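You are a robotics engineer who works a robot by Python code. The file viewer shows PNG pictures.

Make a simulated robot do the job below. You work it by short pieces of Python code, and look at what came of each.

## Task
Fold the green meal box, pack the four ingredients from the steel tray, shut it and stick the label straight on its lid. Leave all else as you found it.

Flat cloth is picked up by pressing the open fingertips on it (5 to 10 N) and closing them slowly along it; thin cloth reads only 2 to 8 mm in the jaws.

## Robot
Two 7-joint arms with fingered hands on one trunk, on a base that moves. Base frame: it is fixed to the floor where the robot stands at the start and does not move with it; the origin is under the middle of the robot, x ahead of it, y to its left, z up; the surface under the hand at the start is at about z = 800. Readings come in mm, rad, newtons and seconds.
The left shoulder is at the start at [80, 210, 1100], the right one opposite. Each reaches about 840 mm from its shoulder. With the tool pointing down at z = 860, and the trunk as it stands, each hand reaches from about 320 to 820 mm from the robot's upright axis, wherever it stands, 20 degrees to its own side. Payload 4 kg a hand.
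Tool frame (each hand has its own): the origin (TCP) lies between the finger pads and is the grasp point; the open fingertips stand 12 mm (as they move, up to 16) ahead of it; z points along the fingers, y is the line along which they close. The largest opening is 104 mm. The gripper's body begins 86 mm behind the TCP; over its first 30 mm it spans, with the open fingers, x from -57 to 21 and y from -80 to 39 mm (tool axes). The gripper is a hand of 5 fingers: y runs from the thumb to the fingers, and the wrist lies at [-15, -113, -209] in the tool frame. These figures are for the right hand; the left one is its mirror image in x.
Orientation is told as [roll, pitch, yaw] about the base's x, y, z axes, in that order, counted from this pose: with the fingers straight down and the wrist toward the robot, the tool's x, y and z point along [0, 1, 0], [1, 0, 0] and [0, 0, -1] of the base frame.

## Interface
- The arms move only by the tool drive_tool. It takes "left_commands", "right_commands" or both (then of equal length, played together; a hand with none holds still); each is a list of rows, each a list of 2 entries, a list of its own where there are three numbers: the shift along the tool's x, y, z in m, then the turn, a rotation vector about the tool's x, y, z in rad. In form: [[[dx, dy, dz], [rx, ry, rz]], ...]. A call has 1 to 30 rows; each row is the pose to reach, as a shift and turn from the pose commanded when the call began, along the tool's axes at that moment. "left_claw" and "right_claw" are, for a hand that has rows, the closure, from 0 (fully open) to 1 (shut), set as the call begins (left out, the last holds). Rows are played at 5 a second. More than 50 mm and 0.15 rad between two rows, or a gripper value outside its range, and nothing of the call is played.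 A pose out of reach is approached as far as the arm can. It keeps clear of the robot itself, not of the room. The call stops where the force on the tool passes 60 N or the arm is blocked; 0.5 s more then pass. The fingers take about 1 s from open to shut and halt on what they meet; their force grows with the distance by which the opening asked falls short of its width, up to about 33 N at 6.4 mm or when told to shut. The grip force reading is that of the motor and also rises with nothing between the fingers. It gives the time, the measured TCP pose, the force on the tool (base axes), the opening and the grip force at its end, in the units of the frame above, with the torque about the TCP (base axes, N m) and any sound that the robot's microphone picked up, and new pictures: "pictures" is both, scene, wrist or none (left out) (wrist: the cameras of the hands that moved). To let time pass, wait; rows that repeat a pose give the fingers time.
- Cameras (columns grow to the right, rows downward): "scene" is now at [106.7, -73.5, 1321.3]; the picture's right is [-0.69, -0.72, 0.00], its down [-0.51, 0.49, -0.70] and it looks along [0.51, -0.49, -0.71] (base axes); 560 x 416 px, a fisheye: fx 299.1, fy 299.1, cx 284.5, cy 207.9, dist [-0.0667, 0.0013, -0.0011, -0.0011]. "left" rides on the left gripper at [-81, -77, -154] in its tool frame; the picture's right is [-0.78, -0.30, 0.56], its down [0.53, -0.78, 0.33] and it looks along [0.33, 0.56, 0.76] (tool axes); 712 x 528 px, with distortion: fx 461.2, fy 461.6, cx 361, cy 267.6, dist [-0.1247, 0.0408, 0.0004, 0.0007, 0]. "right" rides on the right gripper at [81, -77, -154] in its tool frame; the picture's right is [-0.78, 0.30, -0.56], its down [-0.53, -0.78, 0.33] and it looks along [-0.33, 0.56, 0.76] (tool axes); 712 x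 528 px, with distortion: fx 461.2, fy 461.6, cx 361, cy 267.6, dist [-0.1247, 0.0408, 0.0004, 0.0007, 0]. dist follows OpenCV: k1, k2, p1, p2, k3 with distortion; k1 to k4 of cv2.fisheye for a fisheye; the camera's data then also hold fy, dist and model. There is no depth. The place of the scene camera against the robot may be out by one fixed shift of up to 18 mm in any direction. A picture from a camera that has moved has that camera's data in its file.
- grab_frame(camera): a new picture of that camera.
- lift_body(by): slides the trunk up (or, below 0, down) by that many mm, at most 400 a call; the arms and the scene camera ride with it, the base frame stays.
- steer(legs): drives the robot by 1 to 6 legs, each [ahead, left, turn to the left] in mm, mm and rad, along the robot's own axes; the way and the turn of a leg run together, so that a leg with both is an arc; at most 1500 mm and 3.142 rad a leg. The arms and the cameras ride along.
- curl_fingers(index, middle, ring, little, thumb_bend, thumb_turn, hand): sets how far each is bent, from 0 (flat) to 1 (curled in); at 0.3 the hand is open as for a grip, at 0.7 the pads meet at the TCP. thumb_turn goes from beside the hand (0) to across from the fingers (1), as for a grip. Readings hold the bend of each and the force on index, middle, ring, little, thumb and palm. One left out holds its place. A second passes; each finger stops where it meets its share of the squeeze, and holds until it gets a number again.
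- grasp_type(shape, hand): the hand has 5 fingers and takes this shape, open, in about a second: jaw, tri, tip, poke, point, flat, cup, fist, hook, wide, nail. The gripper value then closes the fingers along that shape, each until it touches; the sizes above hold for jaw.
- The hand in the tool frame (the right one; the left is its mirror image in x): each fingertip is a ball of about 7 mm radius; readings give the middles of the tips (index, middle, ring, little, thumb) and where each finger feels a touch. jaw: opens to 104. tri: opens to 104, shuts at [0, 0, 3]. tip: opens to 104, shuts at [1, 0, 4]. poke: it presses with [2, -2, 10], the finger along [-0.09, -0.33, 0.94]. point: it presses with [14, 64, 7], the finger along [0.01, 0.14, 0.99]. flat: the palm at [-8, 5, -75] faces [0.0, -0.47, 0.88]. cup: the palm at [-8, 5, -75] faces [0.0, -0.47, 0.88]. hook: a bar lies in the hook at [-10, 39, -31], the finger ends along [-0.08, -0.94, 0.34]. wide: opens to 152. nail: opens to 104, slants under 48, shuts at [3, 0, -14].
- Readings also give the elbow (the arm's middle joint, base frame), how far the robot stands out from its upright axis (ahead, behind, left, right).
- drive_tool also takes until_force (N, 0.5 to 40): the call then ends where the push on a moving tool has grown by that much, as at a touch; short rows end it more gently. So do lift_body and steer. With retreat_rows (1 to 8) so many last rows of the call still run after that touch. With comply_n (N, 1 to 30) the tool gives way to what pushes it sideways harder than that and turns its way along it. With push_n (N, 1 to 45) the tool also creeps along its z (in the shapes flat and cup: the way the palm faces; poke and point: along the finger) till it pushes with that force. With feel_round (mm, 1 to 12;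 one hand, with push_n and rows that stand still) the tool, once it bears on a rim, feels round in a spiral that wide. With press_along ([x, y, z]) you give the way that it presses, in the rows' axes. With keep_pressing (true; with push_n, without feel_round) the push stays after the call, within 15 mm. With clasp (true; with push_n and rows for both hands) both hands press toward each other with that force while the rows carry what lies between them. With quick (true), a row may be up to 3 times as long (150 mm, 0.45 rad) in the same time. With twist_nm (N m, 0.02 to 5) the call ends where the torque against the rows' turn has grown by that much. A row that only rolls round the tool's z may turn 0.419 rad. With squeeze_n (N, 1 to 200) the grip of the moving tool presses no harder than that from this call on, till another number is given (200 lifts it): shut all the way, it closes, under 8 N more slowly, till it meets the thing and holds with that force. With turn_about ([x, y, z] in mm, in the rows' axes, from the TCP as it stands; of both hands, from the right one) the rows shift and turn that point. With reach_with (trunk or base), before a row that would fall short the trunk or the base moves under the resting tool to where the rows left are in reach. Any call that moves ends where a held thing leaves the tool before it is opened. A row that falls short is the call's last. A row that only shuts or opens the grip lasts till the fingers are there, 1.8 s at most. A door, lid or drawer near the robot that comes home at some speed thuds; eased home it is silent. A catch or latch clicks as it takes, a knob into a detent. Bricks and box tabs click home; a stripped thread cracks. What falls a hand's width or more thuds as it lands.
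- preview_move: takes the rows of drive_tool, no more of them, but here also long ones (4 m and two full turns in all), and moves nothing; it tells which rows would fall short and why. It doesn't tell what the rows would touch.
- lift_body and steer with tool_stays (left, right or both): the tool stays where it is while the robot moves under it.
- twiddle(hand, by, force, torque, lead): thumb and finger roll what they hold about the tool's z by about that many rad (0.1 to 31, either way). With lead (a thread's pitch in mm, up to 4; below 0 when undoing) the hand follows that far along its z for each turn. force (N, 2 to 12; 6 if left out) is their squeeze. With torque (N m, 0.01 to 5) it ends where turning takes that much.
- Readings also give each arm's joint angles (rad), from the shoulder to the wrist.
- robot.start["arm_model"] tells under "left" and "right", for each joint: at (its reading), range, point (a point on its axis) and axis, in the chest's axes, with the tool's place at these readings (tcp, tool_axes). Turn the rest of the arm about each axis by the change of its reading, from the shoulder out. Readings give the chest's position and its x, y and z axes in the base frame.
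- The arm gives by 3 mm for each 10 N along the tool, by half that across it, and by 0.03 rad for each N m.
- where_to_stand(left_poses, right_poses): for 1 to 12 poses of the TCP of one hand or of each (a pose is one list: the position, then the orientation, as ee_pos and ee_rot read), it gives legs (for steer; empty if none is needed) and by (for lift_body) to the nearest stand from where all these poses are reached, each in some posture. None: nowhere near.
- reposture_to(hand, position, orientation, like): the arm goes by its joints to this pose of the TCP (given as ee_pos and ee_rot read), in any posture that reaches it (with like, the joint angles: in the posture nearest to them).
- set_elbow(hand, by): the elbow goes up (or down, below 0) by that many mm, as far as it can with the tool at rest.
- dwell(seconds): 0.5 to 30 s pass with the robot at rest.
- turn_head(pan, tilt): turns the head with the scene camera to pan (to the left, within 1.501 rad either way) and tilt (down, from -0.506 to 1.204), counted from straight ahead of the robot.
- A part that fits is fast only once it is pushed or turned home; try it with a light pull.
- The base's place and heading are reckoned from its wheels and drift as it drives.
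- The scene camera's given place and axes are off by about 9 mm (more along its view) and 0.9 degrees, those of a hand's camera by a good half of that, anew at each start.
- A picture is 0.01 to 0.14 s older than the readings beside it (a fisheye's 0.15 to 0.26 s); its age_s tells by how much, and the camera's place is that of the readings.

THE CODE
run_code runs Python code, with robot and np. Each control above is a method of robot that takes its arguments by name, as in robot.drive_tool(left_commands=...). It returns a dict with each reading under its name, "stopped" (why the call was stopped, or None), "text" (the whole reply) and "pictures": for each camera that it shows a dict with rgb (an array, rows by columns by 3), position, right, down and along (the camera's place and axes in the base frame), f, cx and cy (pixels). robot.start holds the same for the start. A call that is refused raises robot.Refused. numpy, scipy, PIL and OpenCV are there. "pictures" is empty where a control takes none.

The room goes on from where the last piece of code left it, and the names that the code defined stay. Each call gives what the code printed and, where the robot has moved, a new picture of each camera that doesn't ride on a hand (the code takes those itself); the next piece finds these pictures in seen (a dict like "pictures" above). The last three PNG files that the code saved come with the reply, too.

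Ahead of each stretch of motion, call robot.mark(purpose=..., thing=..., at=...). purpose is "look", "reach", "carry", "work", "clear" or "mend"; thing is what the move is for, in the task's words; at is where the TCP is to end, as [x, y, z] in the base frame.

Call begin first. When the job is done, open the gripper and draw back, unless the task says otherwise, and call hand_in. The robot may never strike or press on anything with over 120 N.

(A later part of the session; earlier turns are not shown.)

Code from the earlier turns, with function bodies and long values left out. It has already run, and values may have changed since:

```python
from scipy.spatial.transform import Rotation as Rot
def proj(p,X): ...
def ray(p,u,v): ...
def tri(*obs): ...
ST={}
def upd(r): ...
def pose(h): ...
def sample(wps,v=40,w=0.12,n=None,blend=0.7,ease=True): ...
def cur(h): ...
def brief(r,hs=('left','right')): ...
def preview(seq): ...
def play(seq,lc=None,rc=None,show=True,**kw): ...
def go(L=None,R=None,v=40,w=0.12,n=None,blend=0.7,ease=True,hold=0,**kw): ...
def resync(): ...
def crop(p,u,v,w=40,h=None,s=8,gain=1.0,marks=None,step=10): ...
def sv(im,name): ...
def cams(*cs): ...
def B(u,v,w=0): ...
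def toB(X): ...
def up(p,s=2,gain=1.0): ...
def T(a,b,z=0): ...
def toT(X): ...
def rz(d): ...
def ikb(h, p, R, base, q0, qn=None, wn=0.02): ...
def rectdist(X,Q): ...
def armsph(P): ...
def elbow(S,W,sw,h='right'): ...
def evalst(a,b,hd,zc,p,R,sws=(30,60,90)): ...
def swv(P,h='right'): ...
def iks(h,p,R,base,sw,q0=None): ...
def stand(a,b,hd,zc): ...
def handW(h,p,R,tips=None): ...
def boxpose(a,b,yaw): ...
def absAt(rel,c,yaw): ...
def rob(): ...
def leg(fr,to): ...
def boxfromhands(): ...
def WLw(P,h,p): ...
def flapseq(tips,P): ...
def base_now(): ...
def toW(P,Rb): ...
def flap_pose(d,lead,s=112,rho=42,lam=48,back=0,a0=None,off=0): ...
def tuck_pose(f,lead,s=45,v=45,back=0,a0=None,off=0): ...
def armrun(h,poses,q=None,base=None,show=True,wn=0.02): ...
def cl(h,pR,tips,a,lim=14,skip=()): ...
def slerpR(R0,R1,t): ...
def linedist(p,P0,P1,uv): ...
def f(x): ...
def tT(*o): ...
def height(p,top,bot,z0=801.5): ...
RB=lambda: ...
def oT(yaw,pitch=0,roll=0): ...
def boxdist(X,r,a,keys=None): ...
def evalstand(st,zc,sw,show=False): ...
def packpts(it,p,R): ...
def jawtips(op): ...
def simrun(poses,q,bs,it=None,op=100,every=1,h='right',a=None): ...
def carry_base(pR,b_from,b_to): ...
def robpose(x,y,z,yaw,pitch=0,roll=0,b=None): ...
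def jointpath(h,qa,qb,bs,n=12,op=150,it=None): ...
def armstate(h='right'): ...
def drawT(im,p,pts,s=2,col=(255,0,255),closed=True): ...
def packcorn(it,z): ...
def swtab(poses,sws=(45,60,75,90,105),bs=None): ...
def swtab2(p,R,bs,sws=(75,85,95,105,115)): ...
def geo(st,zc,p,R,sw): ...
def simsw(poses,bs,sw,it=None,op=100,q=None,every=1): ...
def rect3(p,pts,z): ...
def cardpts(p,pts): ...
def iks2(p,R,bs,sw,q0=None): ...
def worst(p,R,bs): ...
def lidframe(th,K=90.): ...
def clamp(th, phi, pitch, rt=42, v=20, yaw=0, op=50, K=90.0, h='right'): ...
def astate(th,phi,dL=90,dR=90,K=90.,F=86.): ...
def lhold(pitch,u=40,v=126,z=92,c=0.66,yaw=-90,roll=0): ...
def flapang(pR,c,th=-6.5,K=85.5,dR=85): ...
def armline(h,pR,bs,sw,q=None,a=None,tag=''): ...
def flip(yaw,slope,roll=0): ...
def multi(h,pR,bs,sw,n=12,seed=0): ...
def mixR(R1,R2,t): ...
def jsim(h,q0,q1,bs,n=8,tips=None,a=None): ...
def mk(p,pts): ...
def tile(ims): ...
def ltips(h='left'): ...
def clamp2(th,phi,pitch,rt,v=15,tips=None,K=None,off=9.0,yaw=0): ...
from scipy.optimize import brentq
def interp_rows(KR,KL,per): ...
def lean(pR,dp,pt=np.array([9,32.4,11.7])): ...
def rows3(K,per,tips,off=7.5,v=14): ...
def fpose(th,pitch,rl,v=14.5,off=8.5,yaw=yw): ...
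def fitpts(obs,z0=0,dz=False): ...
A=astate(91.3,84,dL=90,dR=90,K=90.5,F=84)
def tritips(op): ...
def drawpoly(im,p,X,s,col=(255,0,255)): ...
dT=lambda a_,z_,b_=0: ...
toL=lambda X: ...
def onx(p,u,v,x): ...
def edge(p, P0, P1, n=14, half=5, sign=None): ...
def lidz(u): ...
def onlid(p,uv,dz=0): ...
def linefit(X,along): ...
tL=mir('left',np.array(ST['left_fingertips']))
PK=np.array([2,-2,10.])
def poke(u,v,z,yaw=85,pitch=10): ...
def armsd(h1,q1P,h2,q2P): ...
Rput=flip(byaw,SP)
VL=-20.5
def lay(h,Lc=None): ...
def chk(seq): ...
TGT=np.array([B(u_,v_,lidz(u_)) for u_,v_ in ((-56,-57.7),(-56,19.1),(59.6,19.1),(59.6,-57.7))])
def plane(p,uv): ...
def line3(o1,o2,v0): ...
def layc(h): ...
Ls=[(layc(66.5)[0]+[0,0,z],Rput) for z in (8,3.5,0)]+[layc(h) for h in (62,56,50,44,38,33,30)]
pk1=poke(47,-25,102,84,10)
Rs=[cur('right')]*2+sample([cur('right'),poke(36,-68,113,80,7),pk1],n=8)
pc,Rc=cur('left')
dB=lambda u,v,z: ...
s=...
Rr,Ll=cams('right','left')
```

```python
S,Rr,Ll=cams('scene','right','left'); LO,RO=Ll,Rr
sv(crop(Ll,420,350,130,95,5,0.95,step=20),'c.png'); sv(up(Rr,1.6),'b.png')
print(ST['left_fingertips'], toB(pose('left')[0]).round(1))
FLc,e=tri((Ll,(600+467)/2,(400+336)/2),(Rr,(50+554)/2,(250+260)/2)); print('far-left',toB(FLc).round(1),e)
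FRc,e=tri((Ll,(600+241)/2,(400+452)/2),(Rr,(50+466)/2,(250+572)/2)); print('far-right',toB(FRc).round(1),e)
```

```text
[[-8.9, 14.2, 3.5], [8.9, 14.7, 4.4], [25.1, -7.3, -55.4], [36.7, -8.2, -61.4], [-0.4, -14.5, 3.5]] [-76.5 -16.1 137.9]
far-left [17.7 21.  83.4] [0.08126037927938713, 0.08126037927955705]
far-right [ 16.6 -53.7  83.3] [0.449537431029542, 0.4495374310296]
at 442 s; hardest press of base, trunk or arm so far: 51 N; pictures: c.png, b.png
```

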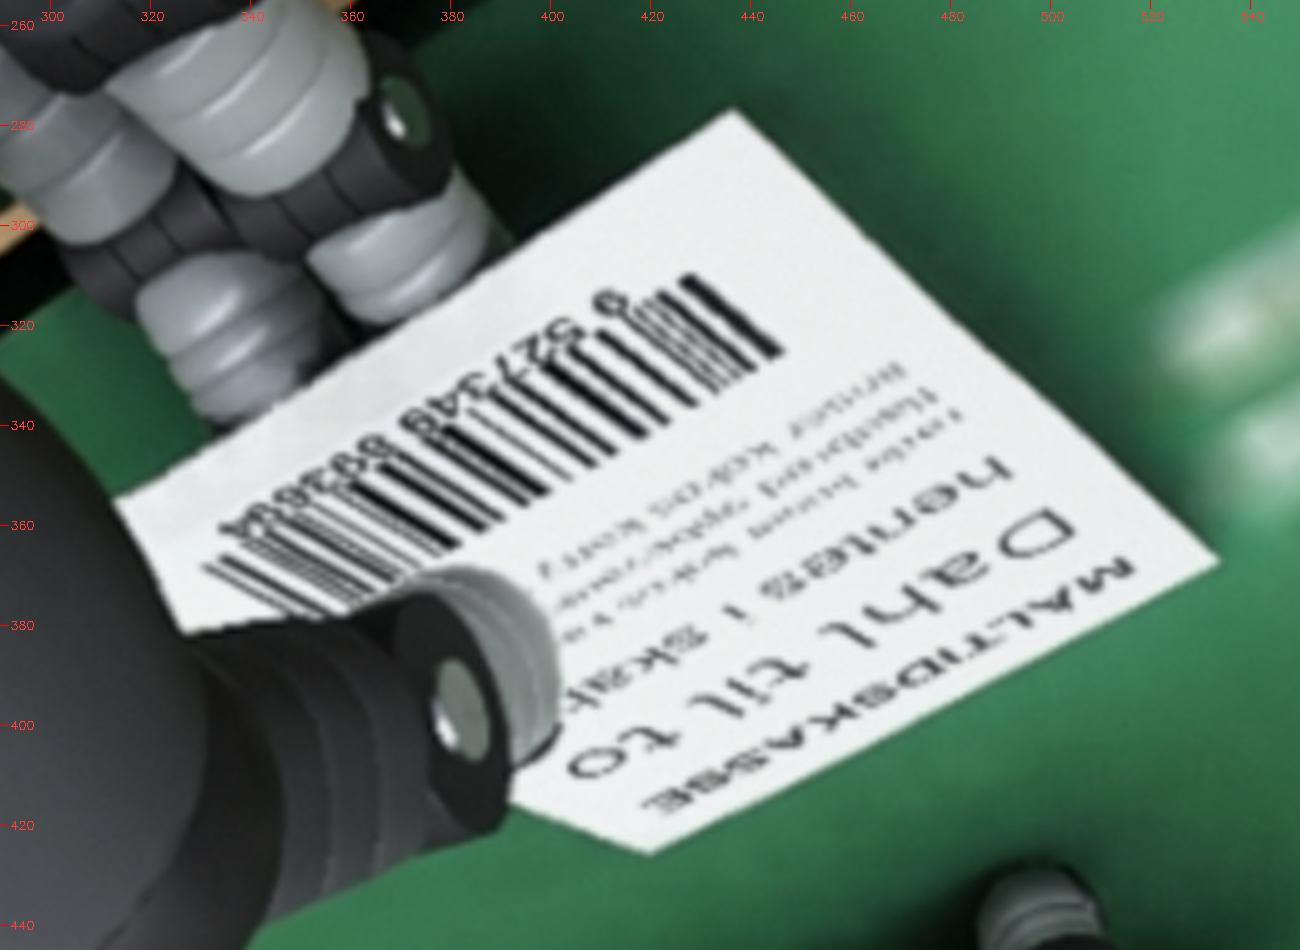

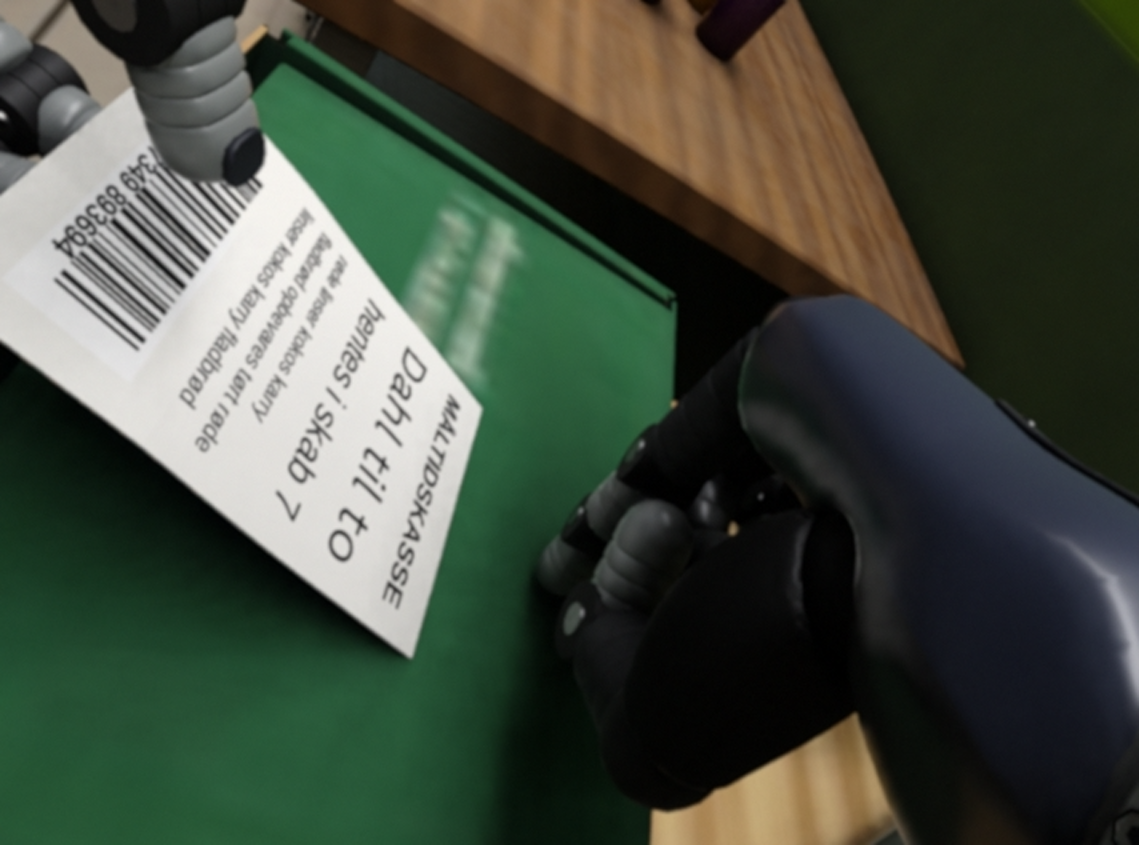

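```python
robot.mark(purpose='mend',thing='label',at=[float(x) for x in pose('left')[0]])
pc,Rc=cur('left')
Lg=(pc+Rc@np.array([0,2,2.5]),Rc)
Rs=sample([cur('right'),poke(52,-24,95,84,10),poke(48,-72,116,82,8)],n=6)
r=play({'left':[Lg]*7,'right':Rs+[Rs[-1]]},lc=1.0,squeeze_n=8)
print(ST['left_fingertips'], toB(pose('left')[0]).round(1))
Rr,Ll=cams('right','left'); sv(crop(Ll,420,350,130,95,5,0.95,step=20),'c.png'); sv(up(Rr,1.6),'b.png')
```

```text
! left off by [-0.1  0.9 -2.9]
  ! right off by [-2.1  0.5 -2.7]
t 443.5 stopped None
  left p [592.1 474.6 937.9] rpy° [ -1.   55.8 155.5] F [0.1, 0.4, -0.5] T [0.01, -0.01, 0.01] open 0.0 ff [3.9, 3.3, 0.1, 0.1, 7.7, 0.0] elb [628.7, 765.7, 1126.6]
  right p [681.9 373.4 926.5] rpy° [ 0.6 -7.7 58.3] F [-0.2, -1.0, 0.2] T [0.0, 0.01, -0.02] open 0.0 ff [0.0, 0.0, 0.0, 0.0, 0.0, 0.0] elb [361.4, 390.4, 1067.3]
  | left_touch: [[-7.7, -0.8, 4.8], [9.8, 1.9, 3.3], -, -, [0.8, 0.7, 2.5]]
  | left joints allow a turn about the tool's z of: [0.698, -1.222]
  | right joints allow a turn about the tool's z of: [1.745, -1.92]
  | hardest press of base, trunk or arm so far: 51 N
[[-7.9, 4.4, 4.5], [8.3, 7.0, 3.8], [25.1, -6.5, -63.9], [37.5, -7.0, -69.3], [0.8, -6.0, 2.9]] [-75.  -15.7 134.9]
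at 444 s; hardest press of base, trunk or arm so far: 51 N; pictures: scene, c.png, b.png
```

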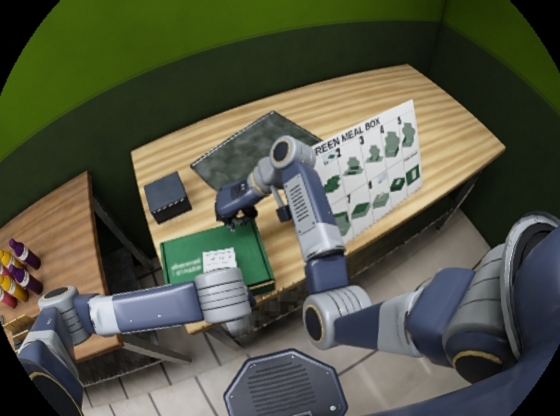

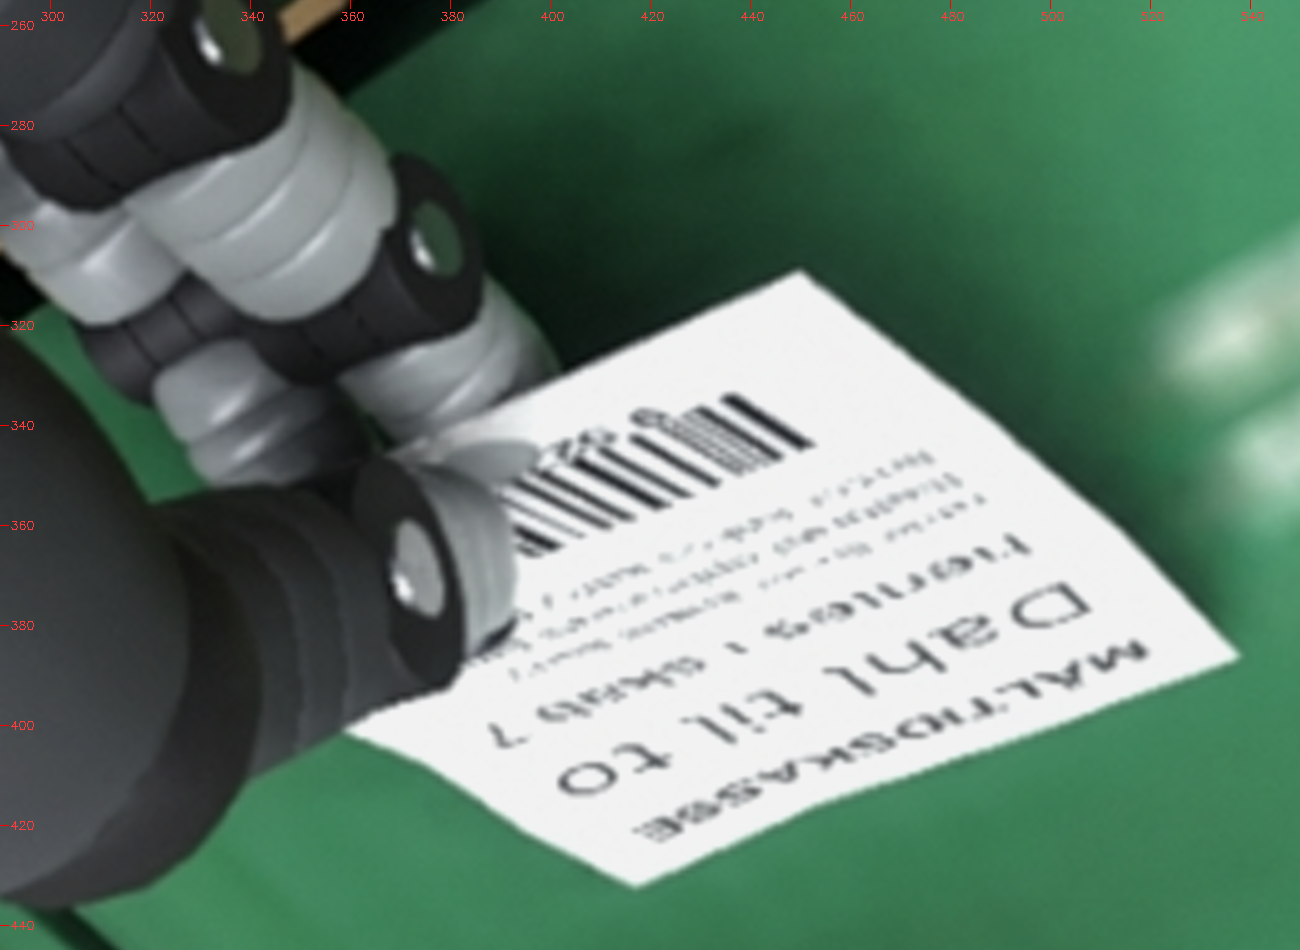

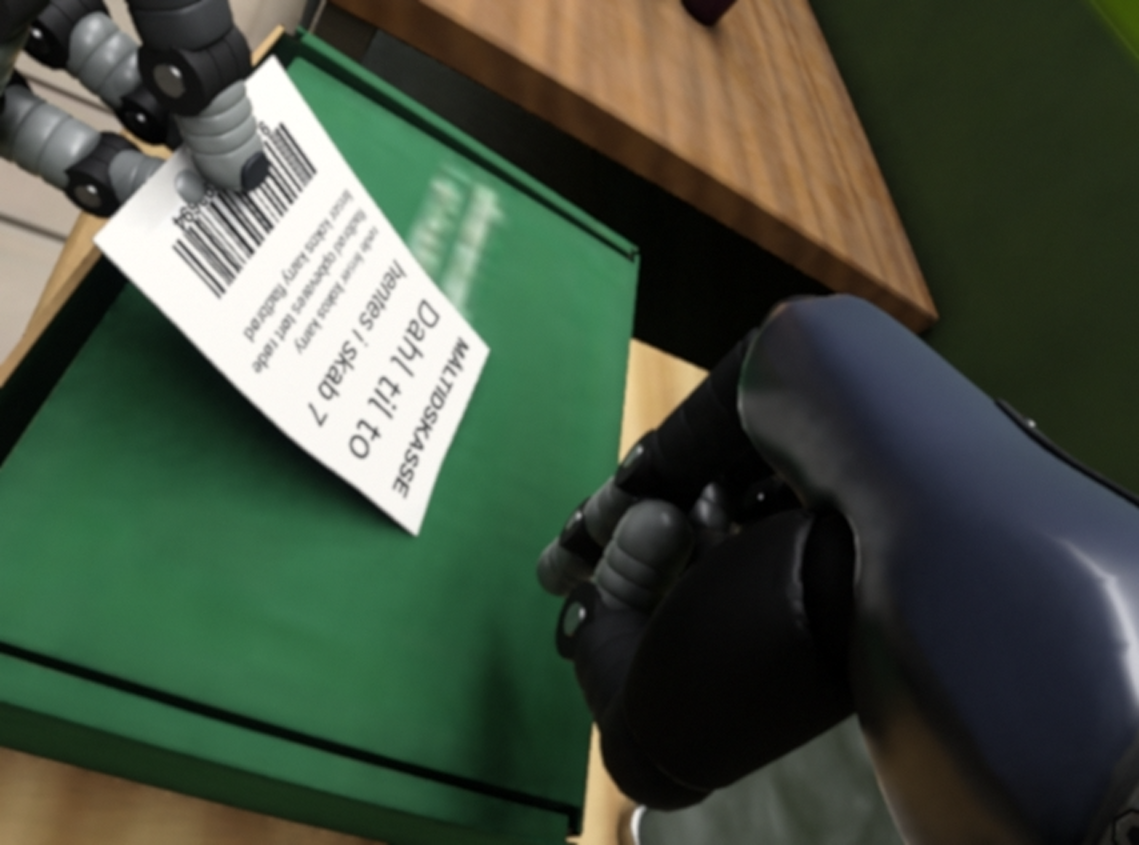

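```python
pc,Rc=cur('left'); print(toB(pc).round(1))
hover=(B(-21,VL,168),Rput)
robot.mark(purpose='mend',thing='label',at=[float(x) for x in hover[0]])
r=go(L=[(B(-64,-17.5,160),Rput),(B(-48,-19,169),Rput),hover],v=14,hold=1)
print(ST['left_fingertips'], toB(pose('left')[0]).round(1))
Rr,Ll=cams('right','left'); sv(crop(Ll,420,350,130,95,5,0.95,step=20),'c.png'); sv(drawpoly(up(Rr,2),Rr,TGT,2)[:800,:1000],'b.png')
```

```text
[-74.5 -16.5 137.8]
  ! left off by [-0.4  1.3 -4.1]
t 445.4 stopped None
  left p [639.2 449.7 966.9] rpy° [ -0.7  56.  155.6] F [0.6, 0.6, 0.2] T [-0.01, 0.0, -0.01] open 0.0 ff [3.9, 3.3, 0.0, 0.0, 7.6, 0.0] elb [645.5, 756.1, 1146.8]
  | left_touch: [[-7.7, -1.3, 4.0], [9.6, 0.5, 2.6], -, -, [0.7, -0.2, 2.9]]
  | left joints allow a turn about the tool's z of: [0.873, -1.571]
  | hardest press of base, trunk or arm so far: 51 N
[[-7.9, 4.4, 4.5], [8.3, 7.0, 3.8], [24.5, -4.7, -65.3], [36.0, -6.4, -71.3], [0.8, -6.0, 2.9]] [-21.9 -19.5 163.9]
at 445 s; hardest press of base, trunk or arm so far: 51 N; pictures: scene, c.png, b.png
```

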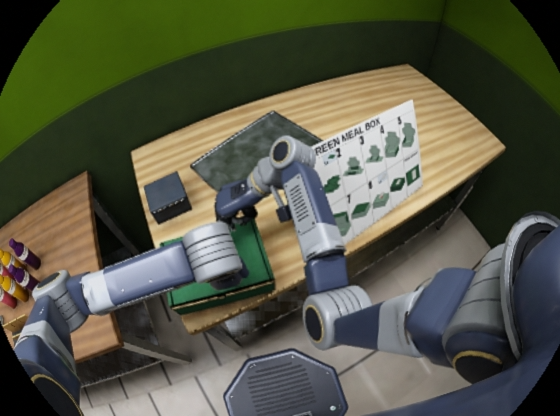

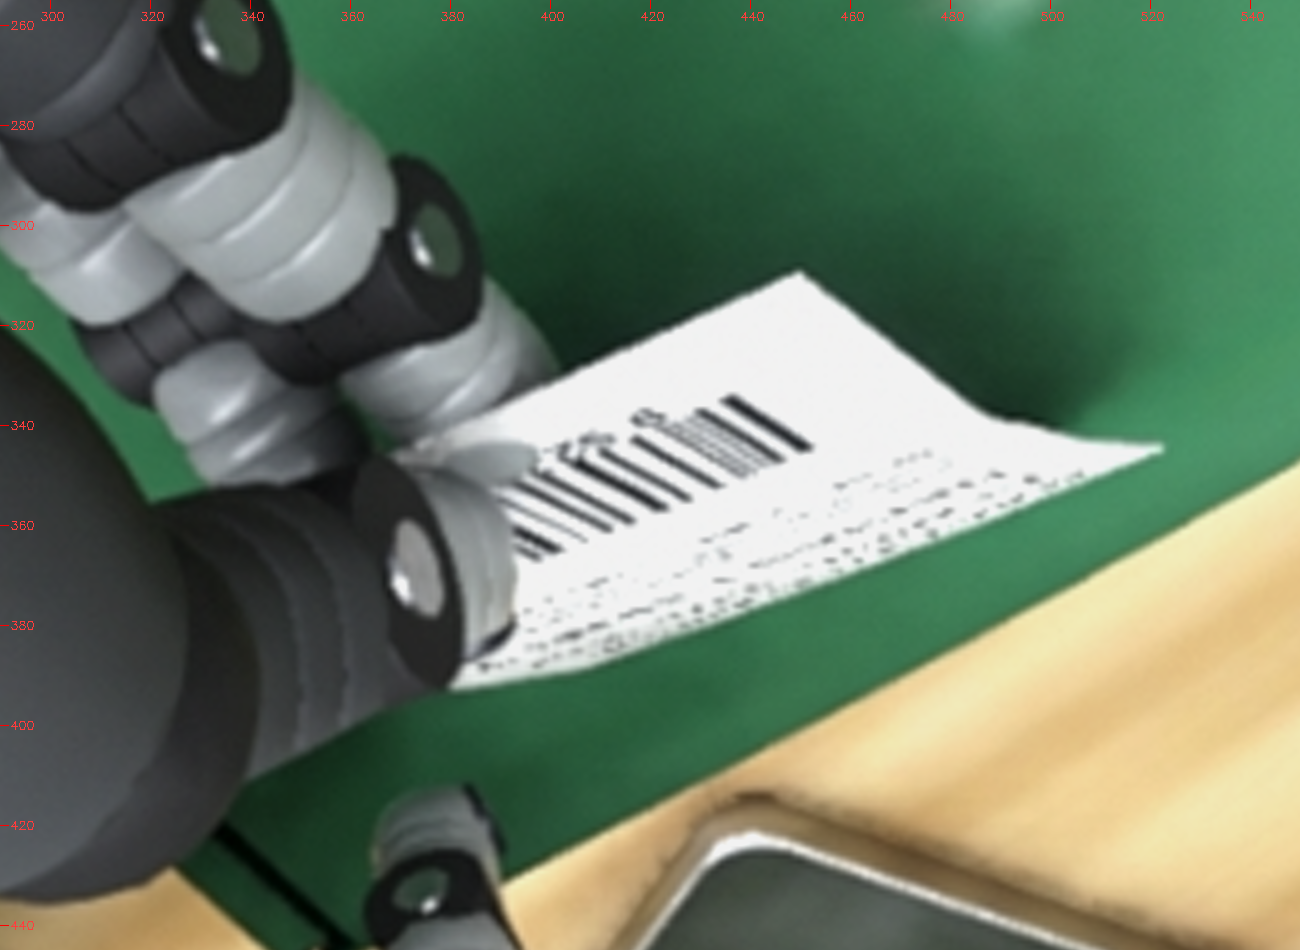

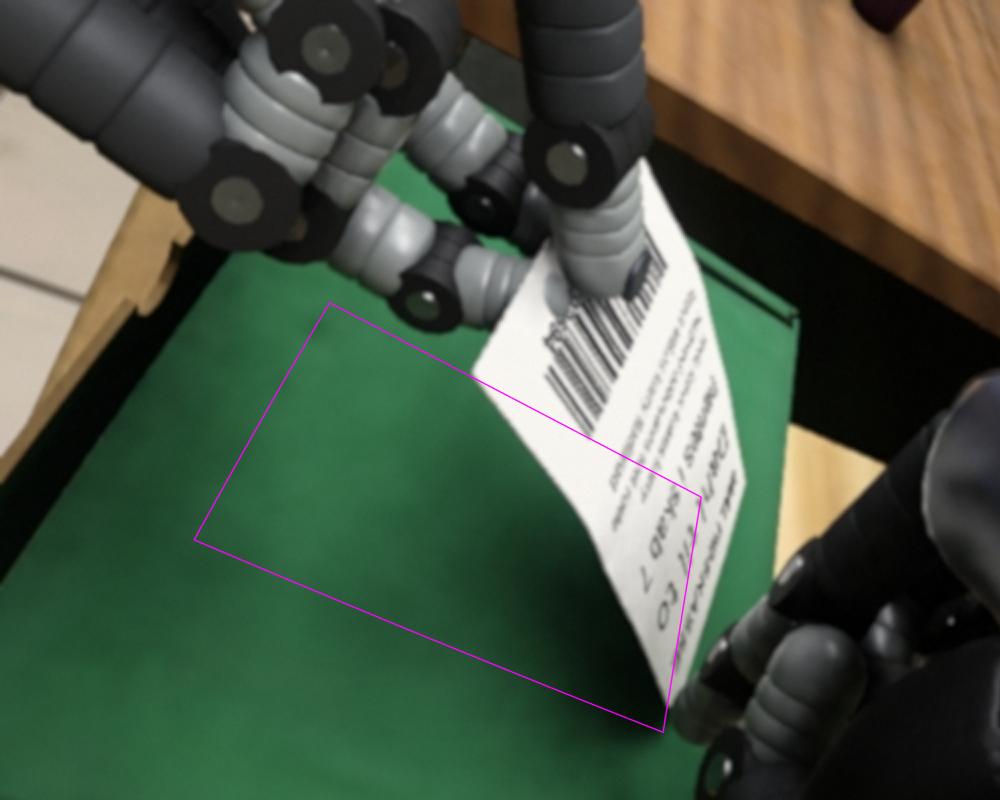

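```python
NL,e1=tri((Ll,449.8,309),(Rr,321,79.5)); FLc,e2=tri((Ll,523,344.2),(Rr,372.7,241)); print(toB(NL).round(1),e1,toB(FLc).round(1),e2,np.linalg.norm(NL-FLc))
def atdist(p,uv,X0,D,lo=80,hi=None):
    o=np.array(p['position']); d=ray(p,*uv); hi=(X0-o)@d
    t=brentq(lambda t:np.linalg.norm(o+d*t-X0)-D,lo,hi); return o+d*t
NR=atdist(Rr,(236,187),NL,76.3); FRc=atdist(Rr,(335.3,357),FLc,76.3); print(toB(NR).round(1),toB(FRc).round(1),np.linalg.norm(NR-FRc))
pl,Rl=pose('left'); toL=lambda X:(X-pl)@Rl
print([toL(x).round(1).tolist() for x in (NL,NR,FLc,FRc)])
w=((NL-NR)+(FLc-FRc))/2; w/=np.linalg.norm(w); l=((FLc-NL)+(FRc-NR))/2; l/=np.linalg.norm(l); print('width dir',(w@RB()).round(3),'long dir',(l@RB()).round(3),w@l)
```

```text
[-15.2  17.7 164.3] [2.3731574475073227, 2.3731574475074155] [65.7 19.1 97. ] [0.0866516481339593, 0.08665164813375159] 105.2248717247863
[-27.8 -57.6 163.8] [ 57.  -56.4  89.9] 112.54983571421562
[[-37.2, -3.8, 5.5], [38.0, 3.2, -5.1], [-38.1, 6.7, 110.2], [37.5, 17.0, 106.6]]
width dir [0.14 0.99 0.05] long dir [ 0.76  0.01 -0.65] 0.08627435973534735
at 445 s; hardest press of base, trunk or arm so far: 51 N; pictures: none, as the robot has not moved
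```

```python
NL=atdist(Ll,(449.8,309),FLc,114.3); NR=atdist(Rr,(236,187),FRc,114.3,lo=60); print(toB(NL).round(1),toB(NR).round(1),np.linalg.norm(NL-NR))
print([toL(x).round(1).tolist() for x in (NL,NR,FLc,FRc)])
w=((NL-NR)+(FLc-FRc))/2; w/=np.linalg.norm(w); l=((FLc-NL)+(FRc-NR))/2; l/=np.linalg.norm(l); print('width dir',(w@RB()).round(3),'long dir',(l@RB()).round(3),w@l)
# the turn that lays the width along the box's v axis
wb=w@RB(); ax=np.cross(wb,[0,1,0]); ang=np.arcsin(np.linalg.norm(ax)); Rfix=Rot.from_rotvec(RB()@ax/np.linalg.norm(ax)*ang).as_matrix(); print(np.degrees(ang),ax/np.linalg.norm(ax))
print([toB(pl+Rfix@(x-pl)).round(1).tolist() for x in (NL,NR,FLc,FRc)])
```

```text
[-21.6  19.4 170.7] [-28.2 -59.6 166. ] 79.456778178515
[[-39.0, -5.5, -3.4], [40.1, 1.5, -6.6], [-38.1, 6.7, 110.2], [37.5, 17.0, 106.6]]
width dir [0.1  0.99 0.07] long dir [ 0.76  0.01 -0.66] 0.03682693904186638
7.0920675838724465 [-0.61  0.    0.79]
[[-25.5, 19.7, 167.7], [-24.2, -59.8, 169.1], [61.8, 22.3, 93.9], [60.5, -54.0, 92.6]]
at 445 s; hardest press of base, trunk or arm so far: 51 N; pictures: none, as the robot has not moved
```

```python
Rput2=Rput@Rot.from_rotvec([0,0,-np.radians(6.5)]).as_matrix()@Rot.from_rotvec([0,-np.radians(1.0),0]).as_matrix()
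for x in (NL,NR,FLc,FRc): print(((Rput2@toL(x))@RB()).round(1))
VL=-19.8
def layd(h):
    Lc=109.1-0.9*(70.6-h)/40.6
    return (B(59.8+0.9-np.sqrt(Lc**2-h**2),VL,82.4+h+2.5+1.0*(h-30)/40),Rput2)
Ls=[(layd(70.6)[0]+[0,0,7],mixR(Rput,Rput2,0.55)),(layd(70.6)[0]+[0,0,3.5],Rput2),layd(70.6)]+[layd(h) for h in (66,60,53,46,40,34,30,29)]
print([toB(p[0]).round(1).tolist() for p in Ls]); print(cl('left',(Ls[-1][0]-[0,0,2.5],Rput2),tL,A,12))
pk1=poke(47,-25,102,84,10)
Rs=[cur('right')]*4+sample([cur('right'),pk1],n=7)
preview({'left':Ls,'right':Rs})
```

```text
[-2.8 39.3  3.2]
[ -3.2 -40.1   5.8]
[ 84.5  39.  -70.5]
[ 81.7 -37.3 -70.6]
[[-22.5, -19.8, 163.5], [-22.5, -19.8, 160.0], [-22.5, -19.8, 156.5], [-26.0, -19.8, 151.8], [-30.1, -19.8, 145.6], [-34.2, -19.8, 138.5], [-37.6, -19.8, 131.3], [-40.1, -19.8, 125.1], [-42.1, -19.8, 119.0], [-43.3, -19.8, 114.9], [-43.5, -19.8, 113.9]]
{'F': (8.2, 'M0.4'), 'lid': (4.9, 'M0.6'), 'tuck': (6.1, 'M0.5')}
every row is in reach
left fingertips at the last pose, as now bent (base frame): [[622.0, 467.0, 907.0], [615.0, 451.0, 906.0], [563.0, 456.0, 956.0], [555.0, 447.0, 961.0], [624.0, 457.0, 917.0]]
right fingertips at the last pose, as now bent (base frame): [[699.0, 419.0, 910.0], [703.0, 402.0, 959.0], [714.0, 390.0, 966.0], [723.0, 382.0, 972.0], [691.0, 411.0, 953.0]]
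at 445 s; hardest press of base, trunk or arm so far: 51 N; pictures: scene
```

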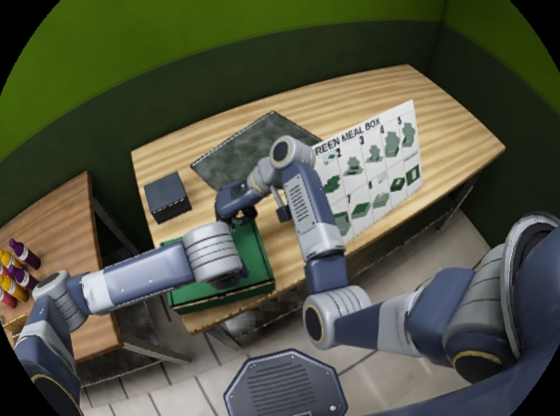

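```python
robot.mark(purpose='mend',thing='label',at=[float(x) for x in Ls[-1][0]])
r=play({'left':Ls,'right':Rs})
print(toB(pose('left')[0]).round(1),toB(pose('right')[0]+pose('right')[1]@PK).round(1))
Rr,Ll=cams('right','left')
sv(drawpoly(up(Ll,2),Ll,TGT,2)[400:1056,500:1300],'c.png'); sv(drawpoly(up(Rr,2),Rr,TGT,2)[250:1000,50:900],'b.png')
```

```text
! left off by [-1.4  2.4 -3. ]
t 447.9 stopped None
  left p [617.9 460.6 913.9] rpy° [  7.8  55.5 167.2] F [0.2, -1.2, -0.6] T [0.02, -0.04, 0.0] open 0.0 ff [3.8, 3.4, 0.0, 0.0, 7.7, 0.0] elb [619.2, 778.2, 1119.5]
  right p [700.6 416.5 912.7] rpy° [ 0.6 -9.6 59.8] F [-0.1, -0.6, 0.2] T [0.0, -0.01, 0.0] open 0.0 ff [0.0, 0.1, 0.0, 0.0, 0.1, 0.0] elb [366.6, 402.4, 1075.2]
  | left_touch: [[-8.6, -1.1, 3.8], [9.7, 2.2, 3.3], -, -, [0.3, -0.9, 3.5]]
  | left joints allow a turn about the tool's z of: [0.698, -1.222]
  | right joints allow a turn about the tool's z of: [1.396, -1.571]
  | hardest press of base, trunk or arm so far: 51 N
[-45.7 -18.1 110.9] [ 45.6 -25.2  99.5]
at 448 s; hardest press of base, trunk or arm so far: 51 N; pictures: scene, c.png, b.png
```

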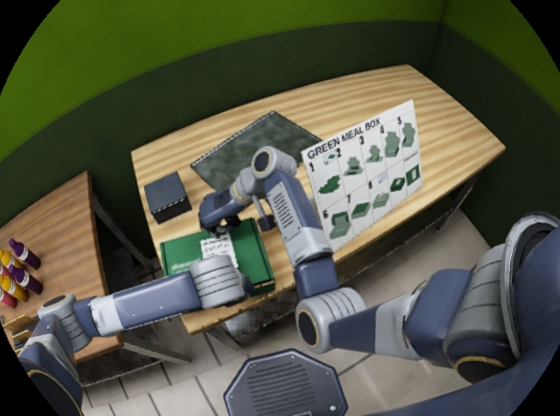

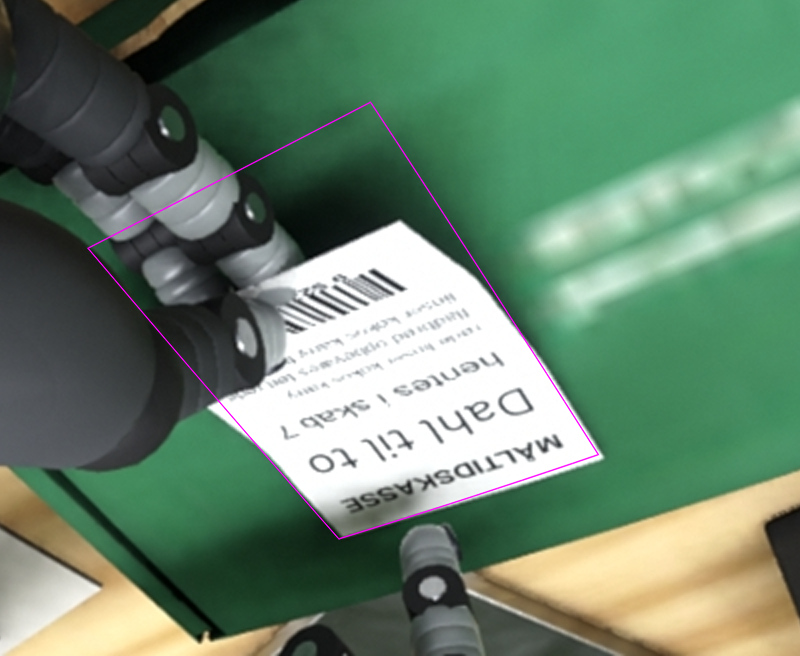

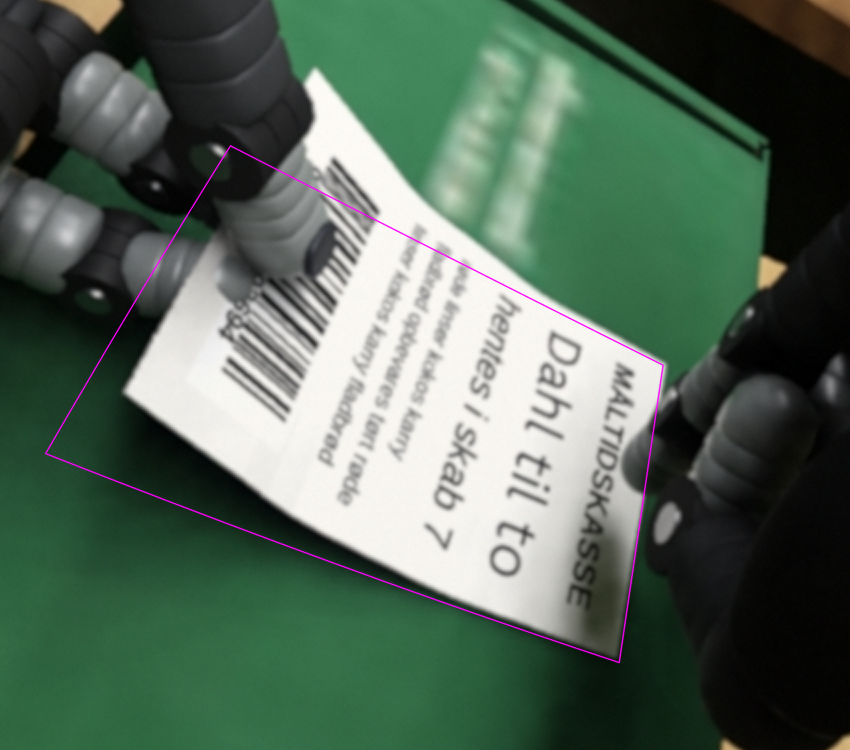

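```python
fL=edge(Ll,(545,430),(478,451.5),half=3); print('far edge L',linefit(np.array([onlid(Ll,x,0.6) for x in fL]),1))
lL=edge(Ll,(527,391),(549,424),half=3); print('left edge L',linefit(np.array([onlid(Ll,x,0.6) for x in lL]),0))
rR=edge(Rr,(255,426),(328,451),half=3); print('right edge R',linefit(np.array([onlid(Rr,x,0.6) for x in rR]),0))
print([onlid(Ll,x,0.6).round(1) for x in ((552.3,428.7),(419.5,469))],[onlid(Rr,x,0.6).round(1) for x in ((358,306.5),(334.5,453.5))])
robot.mark(purpose='work',thing='label',at=[float(x) for x in poke(40,-21,81,84,10)[0]])
r=go(R=[poke(43,-22,90,84,10),poke(43,-21.5,78,84,10)],v=4,ease=False,until_force=12)
print(toB(pose('right')[0]+pose('right')[1]@PK).round(1), ST['left_force'])
Rr,Ll=cams('right','left')
sv(drawpoly(up(Ll,2),Ll,TGT,2)[400:1056,500:1300],'c.png'); sv(drawpoly(up(Rr,2),Rr,TGT,2)[250:1000,50:900],'b.png')
```

```text
far edge L (np.float64(-1.82), np.float64(60.5), np.float64(0.1))
left edge L (np.float64(0.0), np.float64(20.1), np.float64(0.02))
right edge R (np.float64(-1.31), np.float64(-56.0), np.float64(0.07))
[array([61. , 20.3, 83. ]), array([ 59.1, -57. ,  83. ])] [array([60.3, 19.5, 83. ]), array([ 59.3, -56.9,  83. ])]
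  ! right off by [-1.3  1.7  4.1]
t 450.2 stopped stopped in row 7 (right hand): the force on the tool changed by as much as was asked; the commanded pose now lies on the row's line, as far along as the tool got
  right p [698.3 422.6 895.3] rpy° [  0.4 -10.   60. ] F [0.7, 0.1, 1.7] T [0.0, 0.0, -0.02] open 0.0 ff [1.6, 0.0, 0.0, 0.1, 0.1, 0.0] elb [359.0, 400.1, 1071.4]
  | left_touch: [[-8.8, -0.3, 4.7], [9.2, 0.5, 4.1], -, -, [1.1, -0.7, 4.5]]
  | right_touch: [[5.4, 2.9, 11.4], -, -, -, -]
  | right joints allow a turn about the tool's z of: [1.396, -1.396]
  | hardest press of base, trunk or arm so far: 51 N
  | stopped in row 7 (right hand): the force on the tool changed by as much as was asked; the commanded pose now lies on the row's line, as far along as the tool got
[ 41.1 -20.5  82.1] [-0.6, 0.2, -0.1]
at 450 s; hardest press of base, trunk or arm so far: 51 N; pictures: scene, c.png, b.png
```

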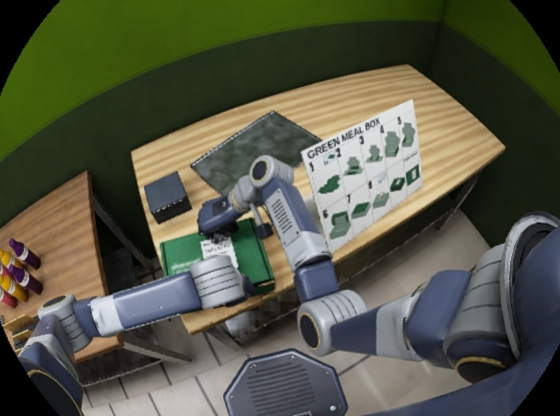

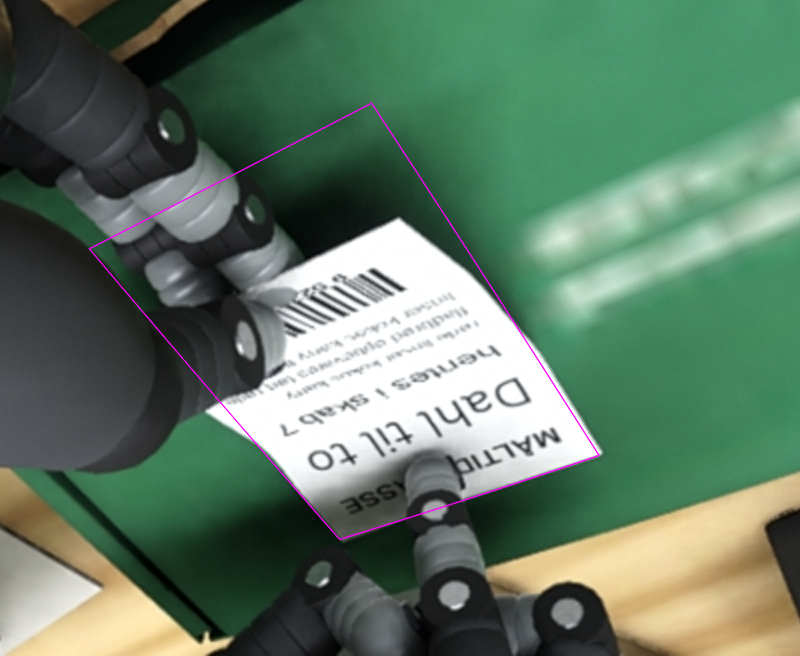

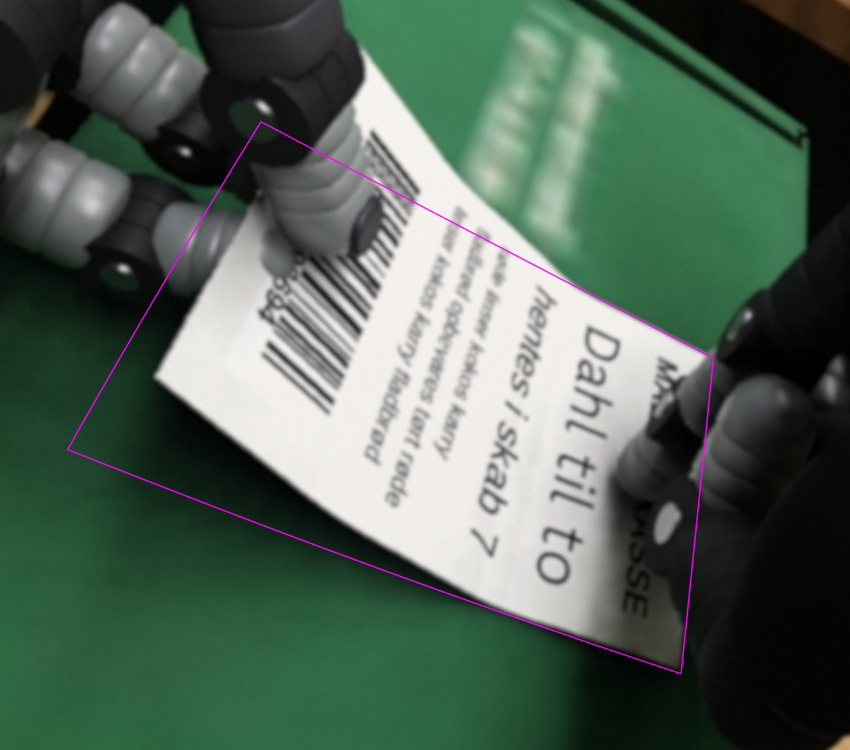

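```python
resync()
pr,Rr_=pose('right'); dn=[float(x) for x in Rr_.T@np.array([0,0,-1.])]
r=upd(robot.drive_tool(right_commands=[[[0,0,0],[0,0,0]]]*4,push_n=10,press_along=dn,keep_pressing=True)); brief(r,('right',))
pc,Rc=pose('left')
robot.mark(purpose='clear',thing='label',at=[float(x) for x in pc+dB(-30,3,14)])
s=[(pc+dB(0.7,0,1),Rc),(pc+dB(1.5,0,2.5),Rc)]+[(pc+dB(2,0,3.5),Rc)]*4
r=play({'left':s},lc=0.88); print(ST['right_force'],ST['left_fingertips'])
Rr,Ll=cams('right','left')
sv(drawpoly(up(Ll,2),Ll,TGT,2)[400:1056,500:1300],'c.png'); sv(drawpoly(up(Rr,2),Rr,TGT,2)[250:1000,50:900],'b.png')
```

```text
t 451.3 stopped None
  right p [698.1 421.2 895. ] rpy° [  0.4 -10.   60. ] F [-1.2, 0.3, 11.5] T [0.09, 0.01, 0.04] open 0.0 ff [12.0, 0.0, 0.0, 0.0, 0.0, 0.0] elb [360.4, 403.4, 1069.2]
  | left_mean force: [0.29, 0.04, -0.11]
  | left_touch: [[-8.1, -0.6, 4.1], [8.9, 0.4, 4.0], -, -, [0.3, -1.6, 3.5]]
  | right_mean force: [-0.13, 0.35, 7.92]
  | right_touch: [[5.3, 4.5, 10.4], -, -, -, -]
  | right joints allow a turn about the tool's z of: [1.396, -1.396]
  | hardest press of base, trunk or arm so far: 51 N
t 453.0 stopped None
  left p [619.6 459.3 916.5] rpy° [  8.   55.6 167.2] F [-0.3, 0.3, 0.0] T [0.0, -0.02, -0.02] open 13.2 ff [0.0, 0.4, 0.0, 0.0, 0.1, 0.0] elb [624.4, 779.2, 1121.3]
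  | left_mean force: [1.18, -0.13, -0.19]
  | left_touch: [-, [9.5, 7.1, 2.8], -, -, -]
  | right_mean force: [-1.7, 0.03, 9.65]
  | right_touch: [[5.4, 3.9, 10.7], -, -, -, -]
  | left joints allow a turn about the tool's z of: [0.698, -1.222]
  | hardest press of base, trunk or arm so far: 51 N
[-0.9, 0.0, 9.5] [[-9.0, 14.3, 4.0], [8.7, 15.1, 4.8], [24.5, -7.1, -54.2], [36.9, -8.0, -63.5], [0.2, -13.7, 2.8]]
at 453 s; hardest press of base, trunk or arm so far: 51 N; pictures: scene, c.png, b.png
```

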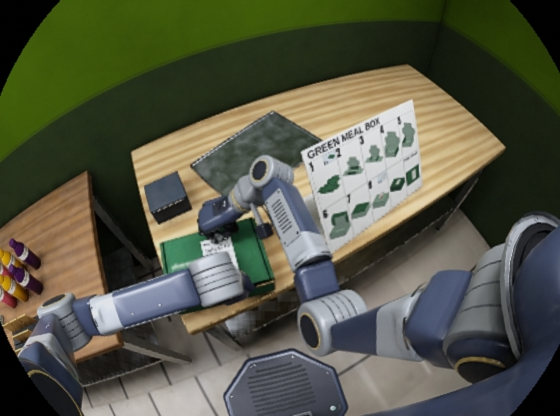

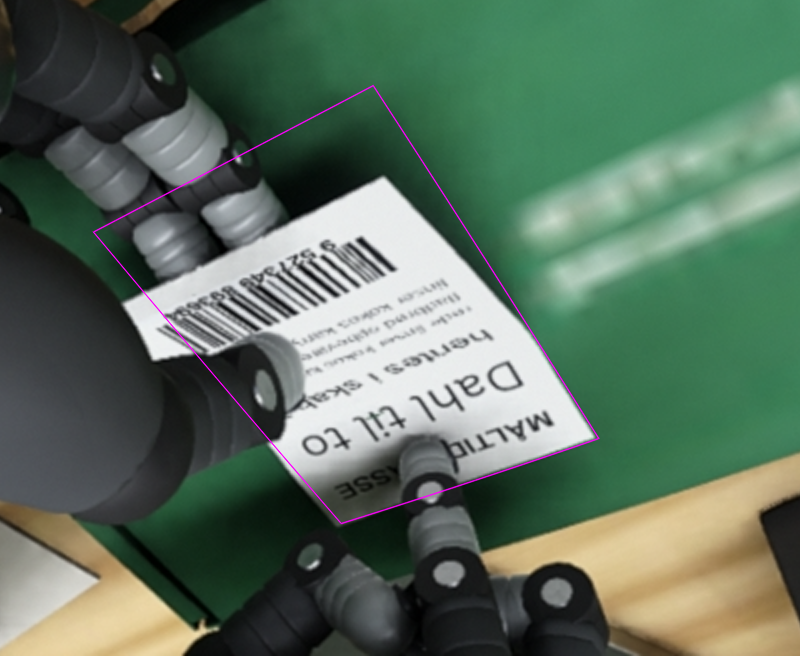

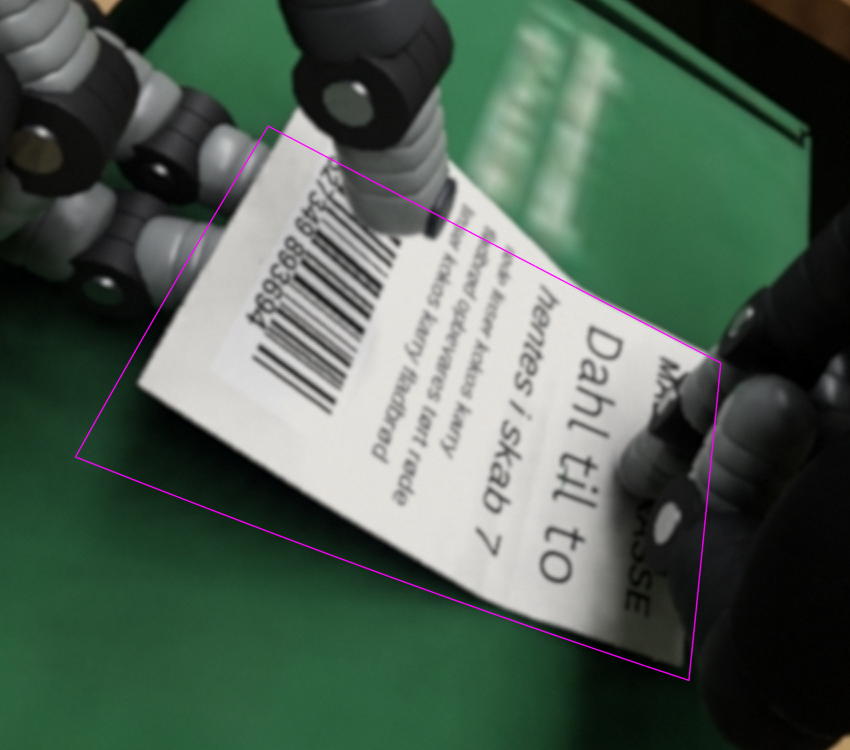

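```python
def labstate(Rr,Ll):
    out={}
    f=edge(Ll,proj(Ll,B(58.5,15,83)),proj(Ll,B(58.5,-8,83)),half=5); out['farL']=linefit(np.array([onlid(Ll,x,0.6) for x in f]),1)
    f=edge(Rr,proj(Rr,B(58,-44,83)),proj(Rr,B(58,-54,83)),half=6); X=np.array([onlid(Rr,x,0.6) for x in f]); out['farR']=X[:,0].mean().round(1)
    return out
print(labstate(Rr,Ll)); R_prev=Rr
pc,Rc=cur('left')
r=play({'left':[(pc+dB(-1.3*k,0,0.2*k),Rc) for k in (1,2,3)]+[(pc+dB(-4,0,0.6),Rc)]*2}); print(ST['right_force'],toB(pose('left')[0]).round(1))
Rr,Ll=cams('right','left'); print(labstate(Rr,Ll))
sv(np.hstack([drawpoly(up(R_prev,2),R_prev,TGT,2)[250:1000,50:800],drawpoly(up(Rr,2),Rr,TGT,2)[250:1000,50:800]]),'b.png')
```

```text
{'farL': (np.float64(-0.02), np.float64(58.3), np.float64(0.07)), 'farR': np.float64(56.6)}
t 454.1 stopped None
  left p [616.8 460.1 917.6] rpy° [  8.   55.6 167.2] F [-0.5, -0.3, -0.5] T [0.01, -0.01, -0.01] open 12.3 ff [0.1, 0.1, 0.0, 0.1, 0.1, 0.0] elb [623.3, 774.7, 1121.8]
  | left_mean force: [-0.46, 0.07, 0.26]
  | right_mean force: [-0.67, 0.18, 9.14]
  | right_touch: [[4.8, 4.3, 11.1], -, -, -, -]
  | left joints allow a turn about the tool's z of: [0.698, -1.222]
  | hardest press of base, trunk or arm so far: 51 N
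[-0.7, -0.4, 9.3] [-46.5 -19.  114.6]
{'farL': (np.float64(-0.45), np.float64(58.4), np.float64(0.04)), 'farR': np.float64(56.7)}
at 454 s; hardest press of base, trunk or arm so far: 51 N; pictures: scene, b.png
```

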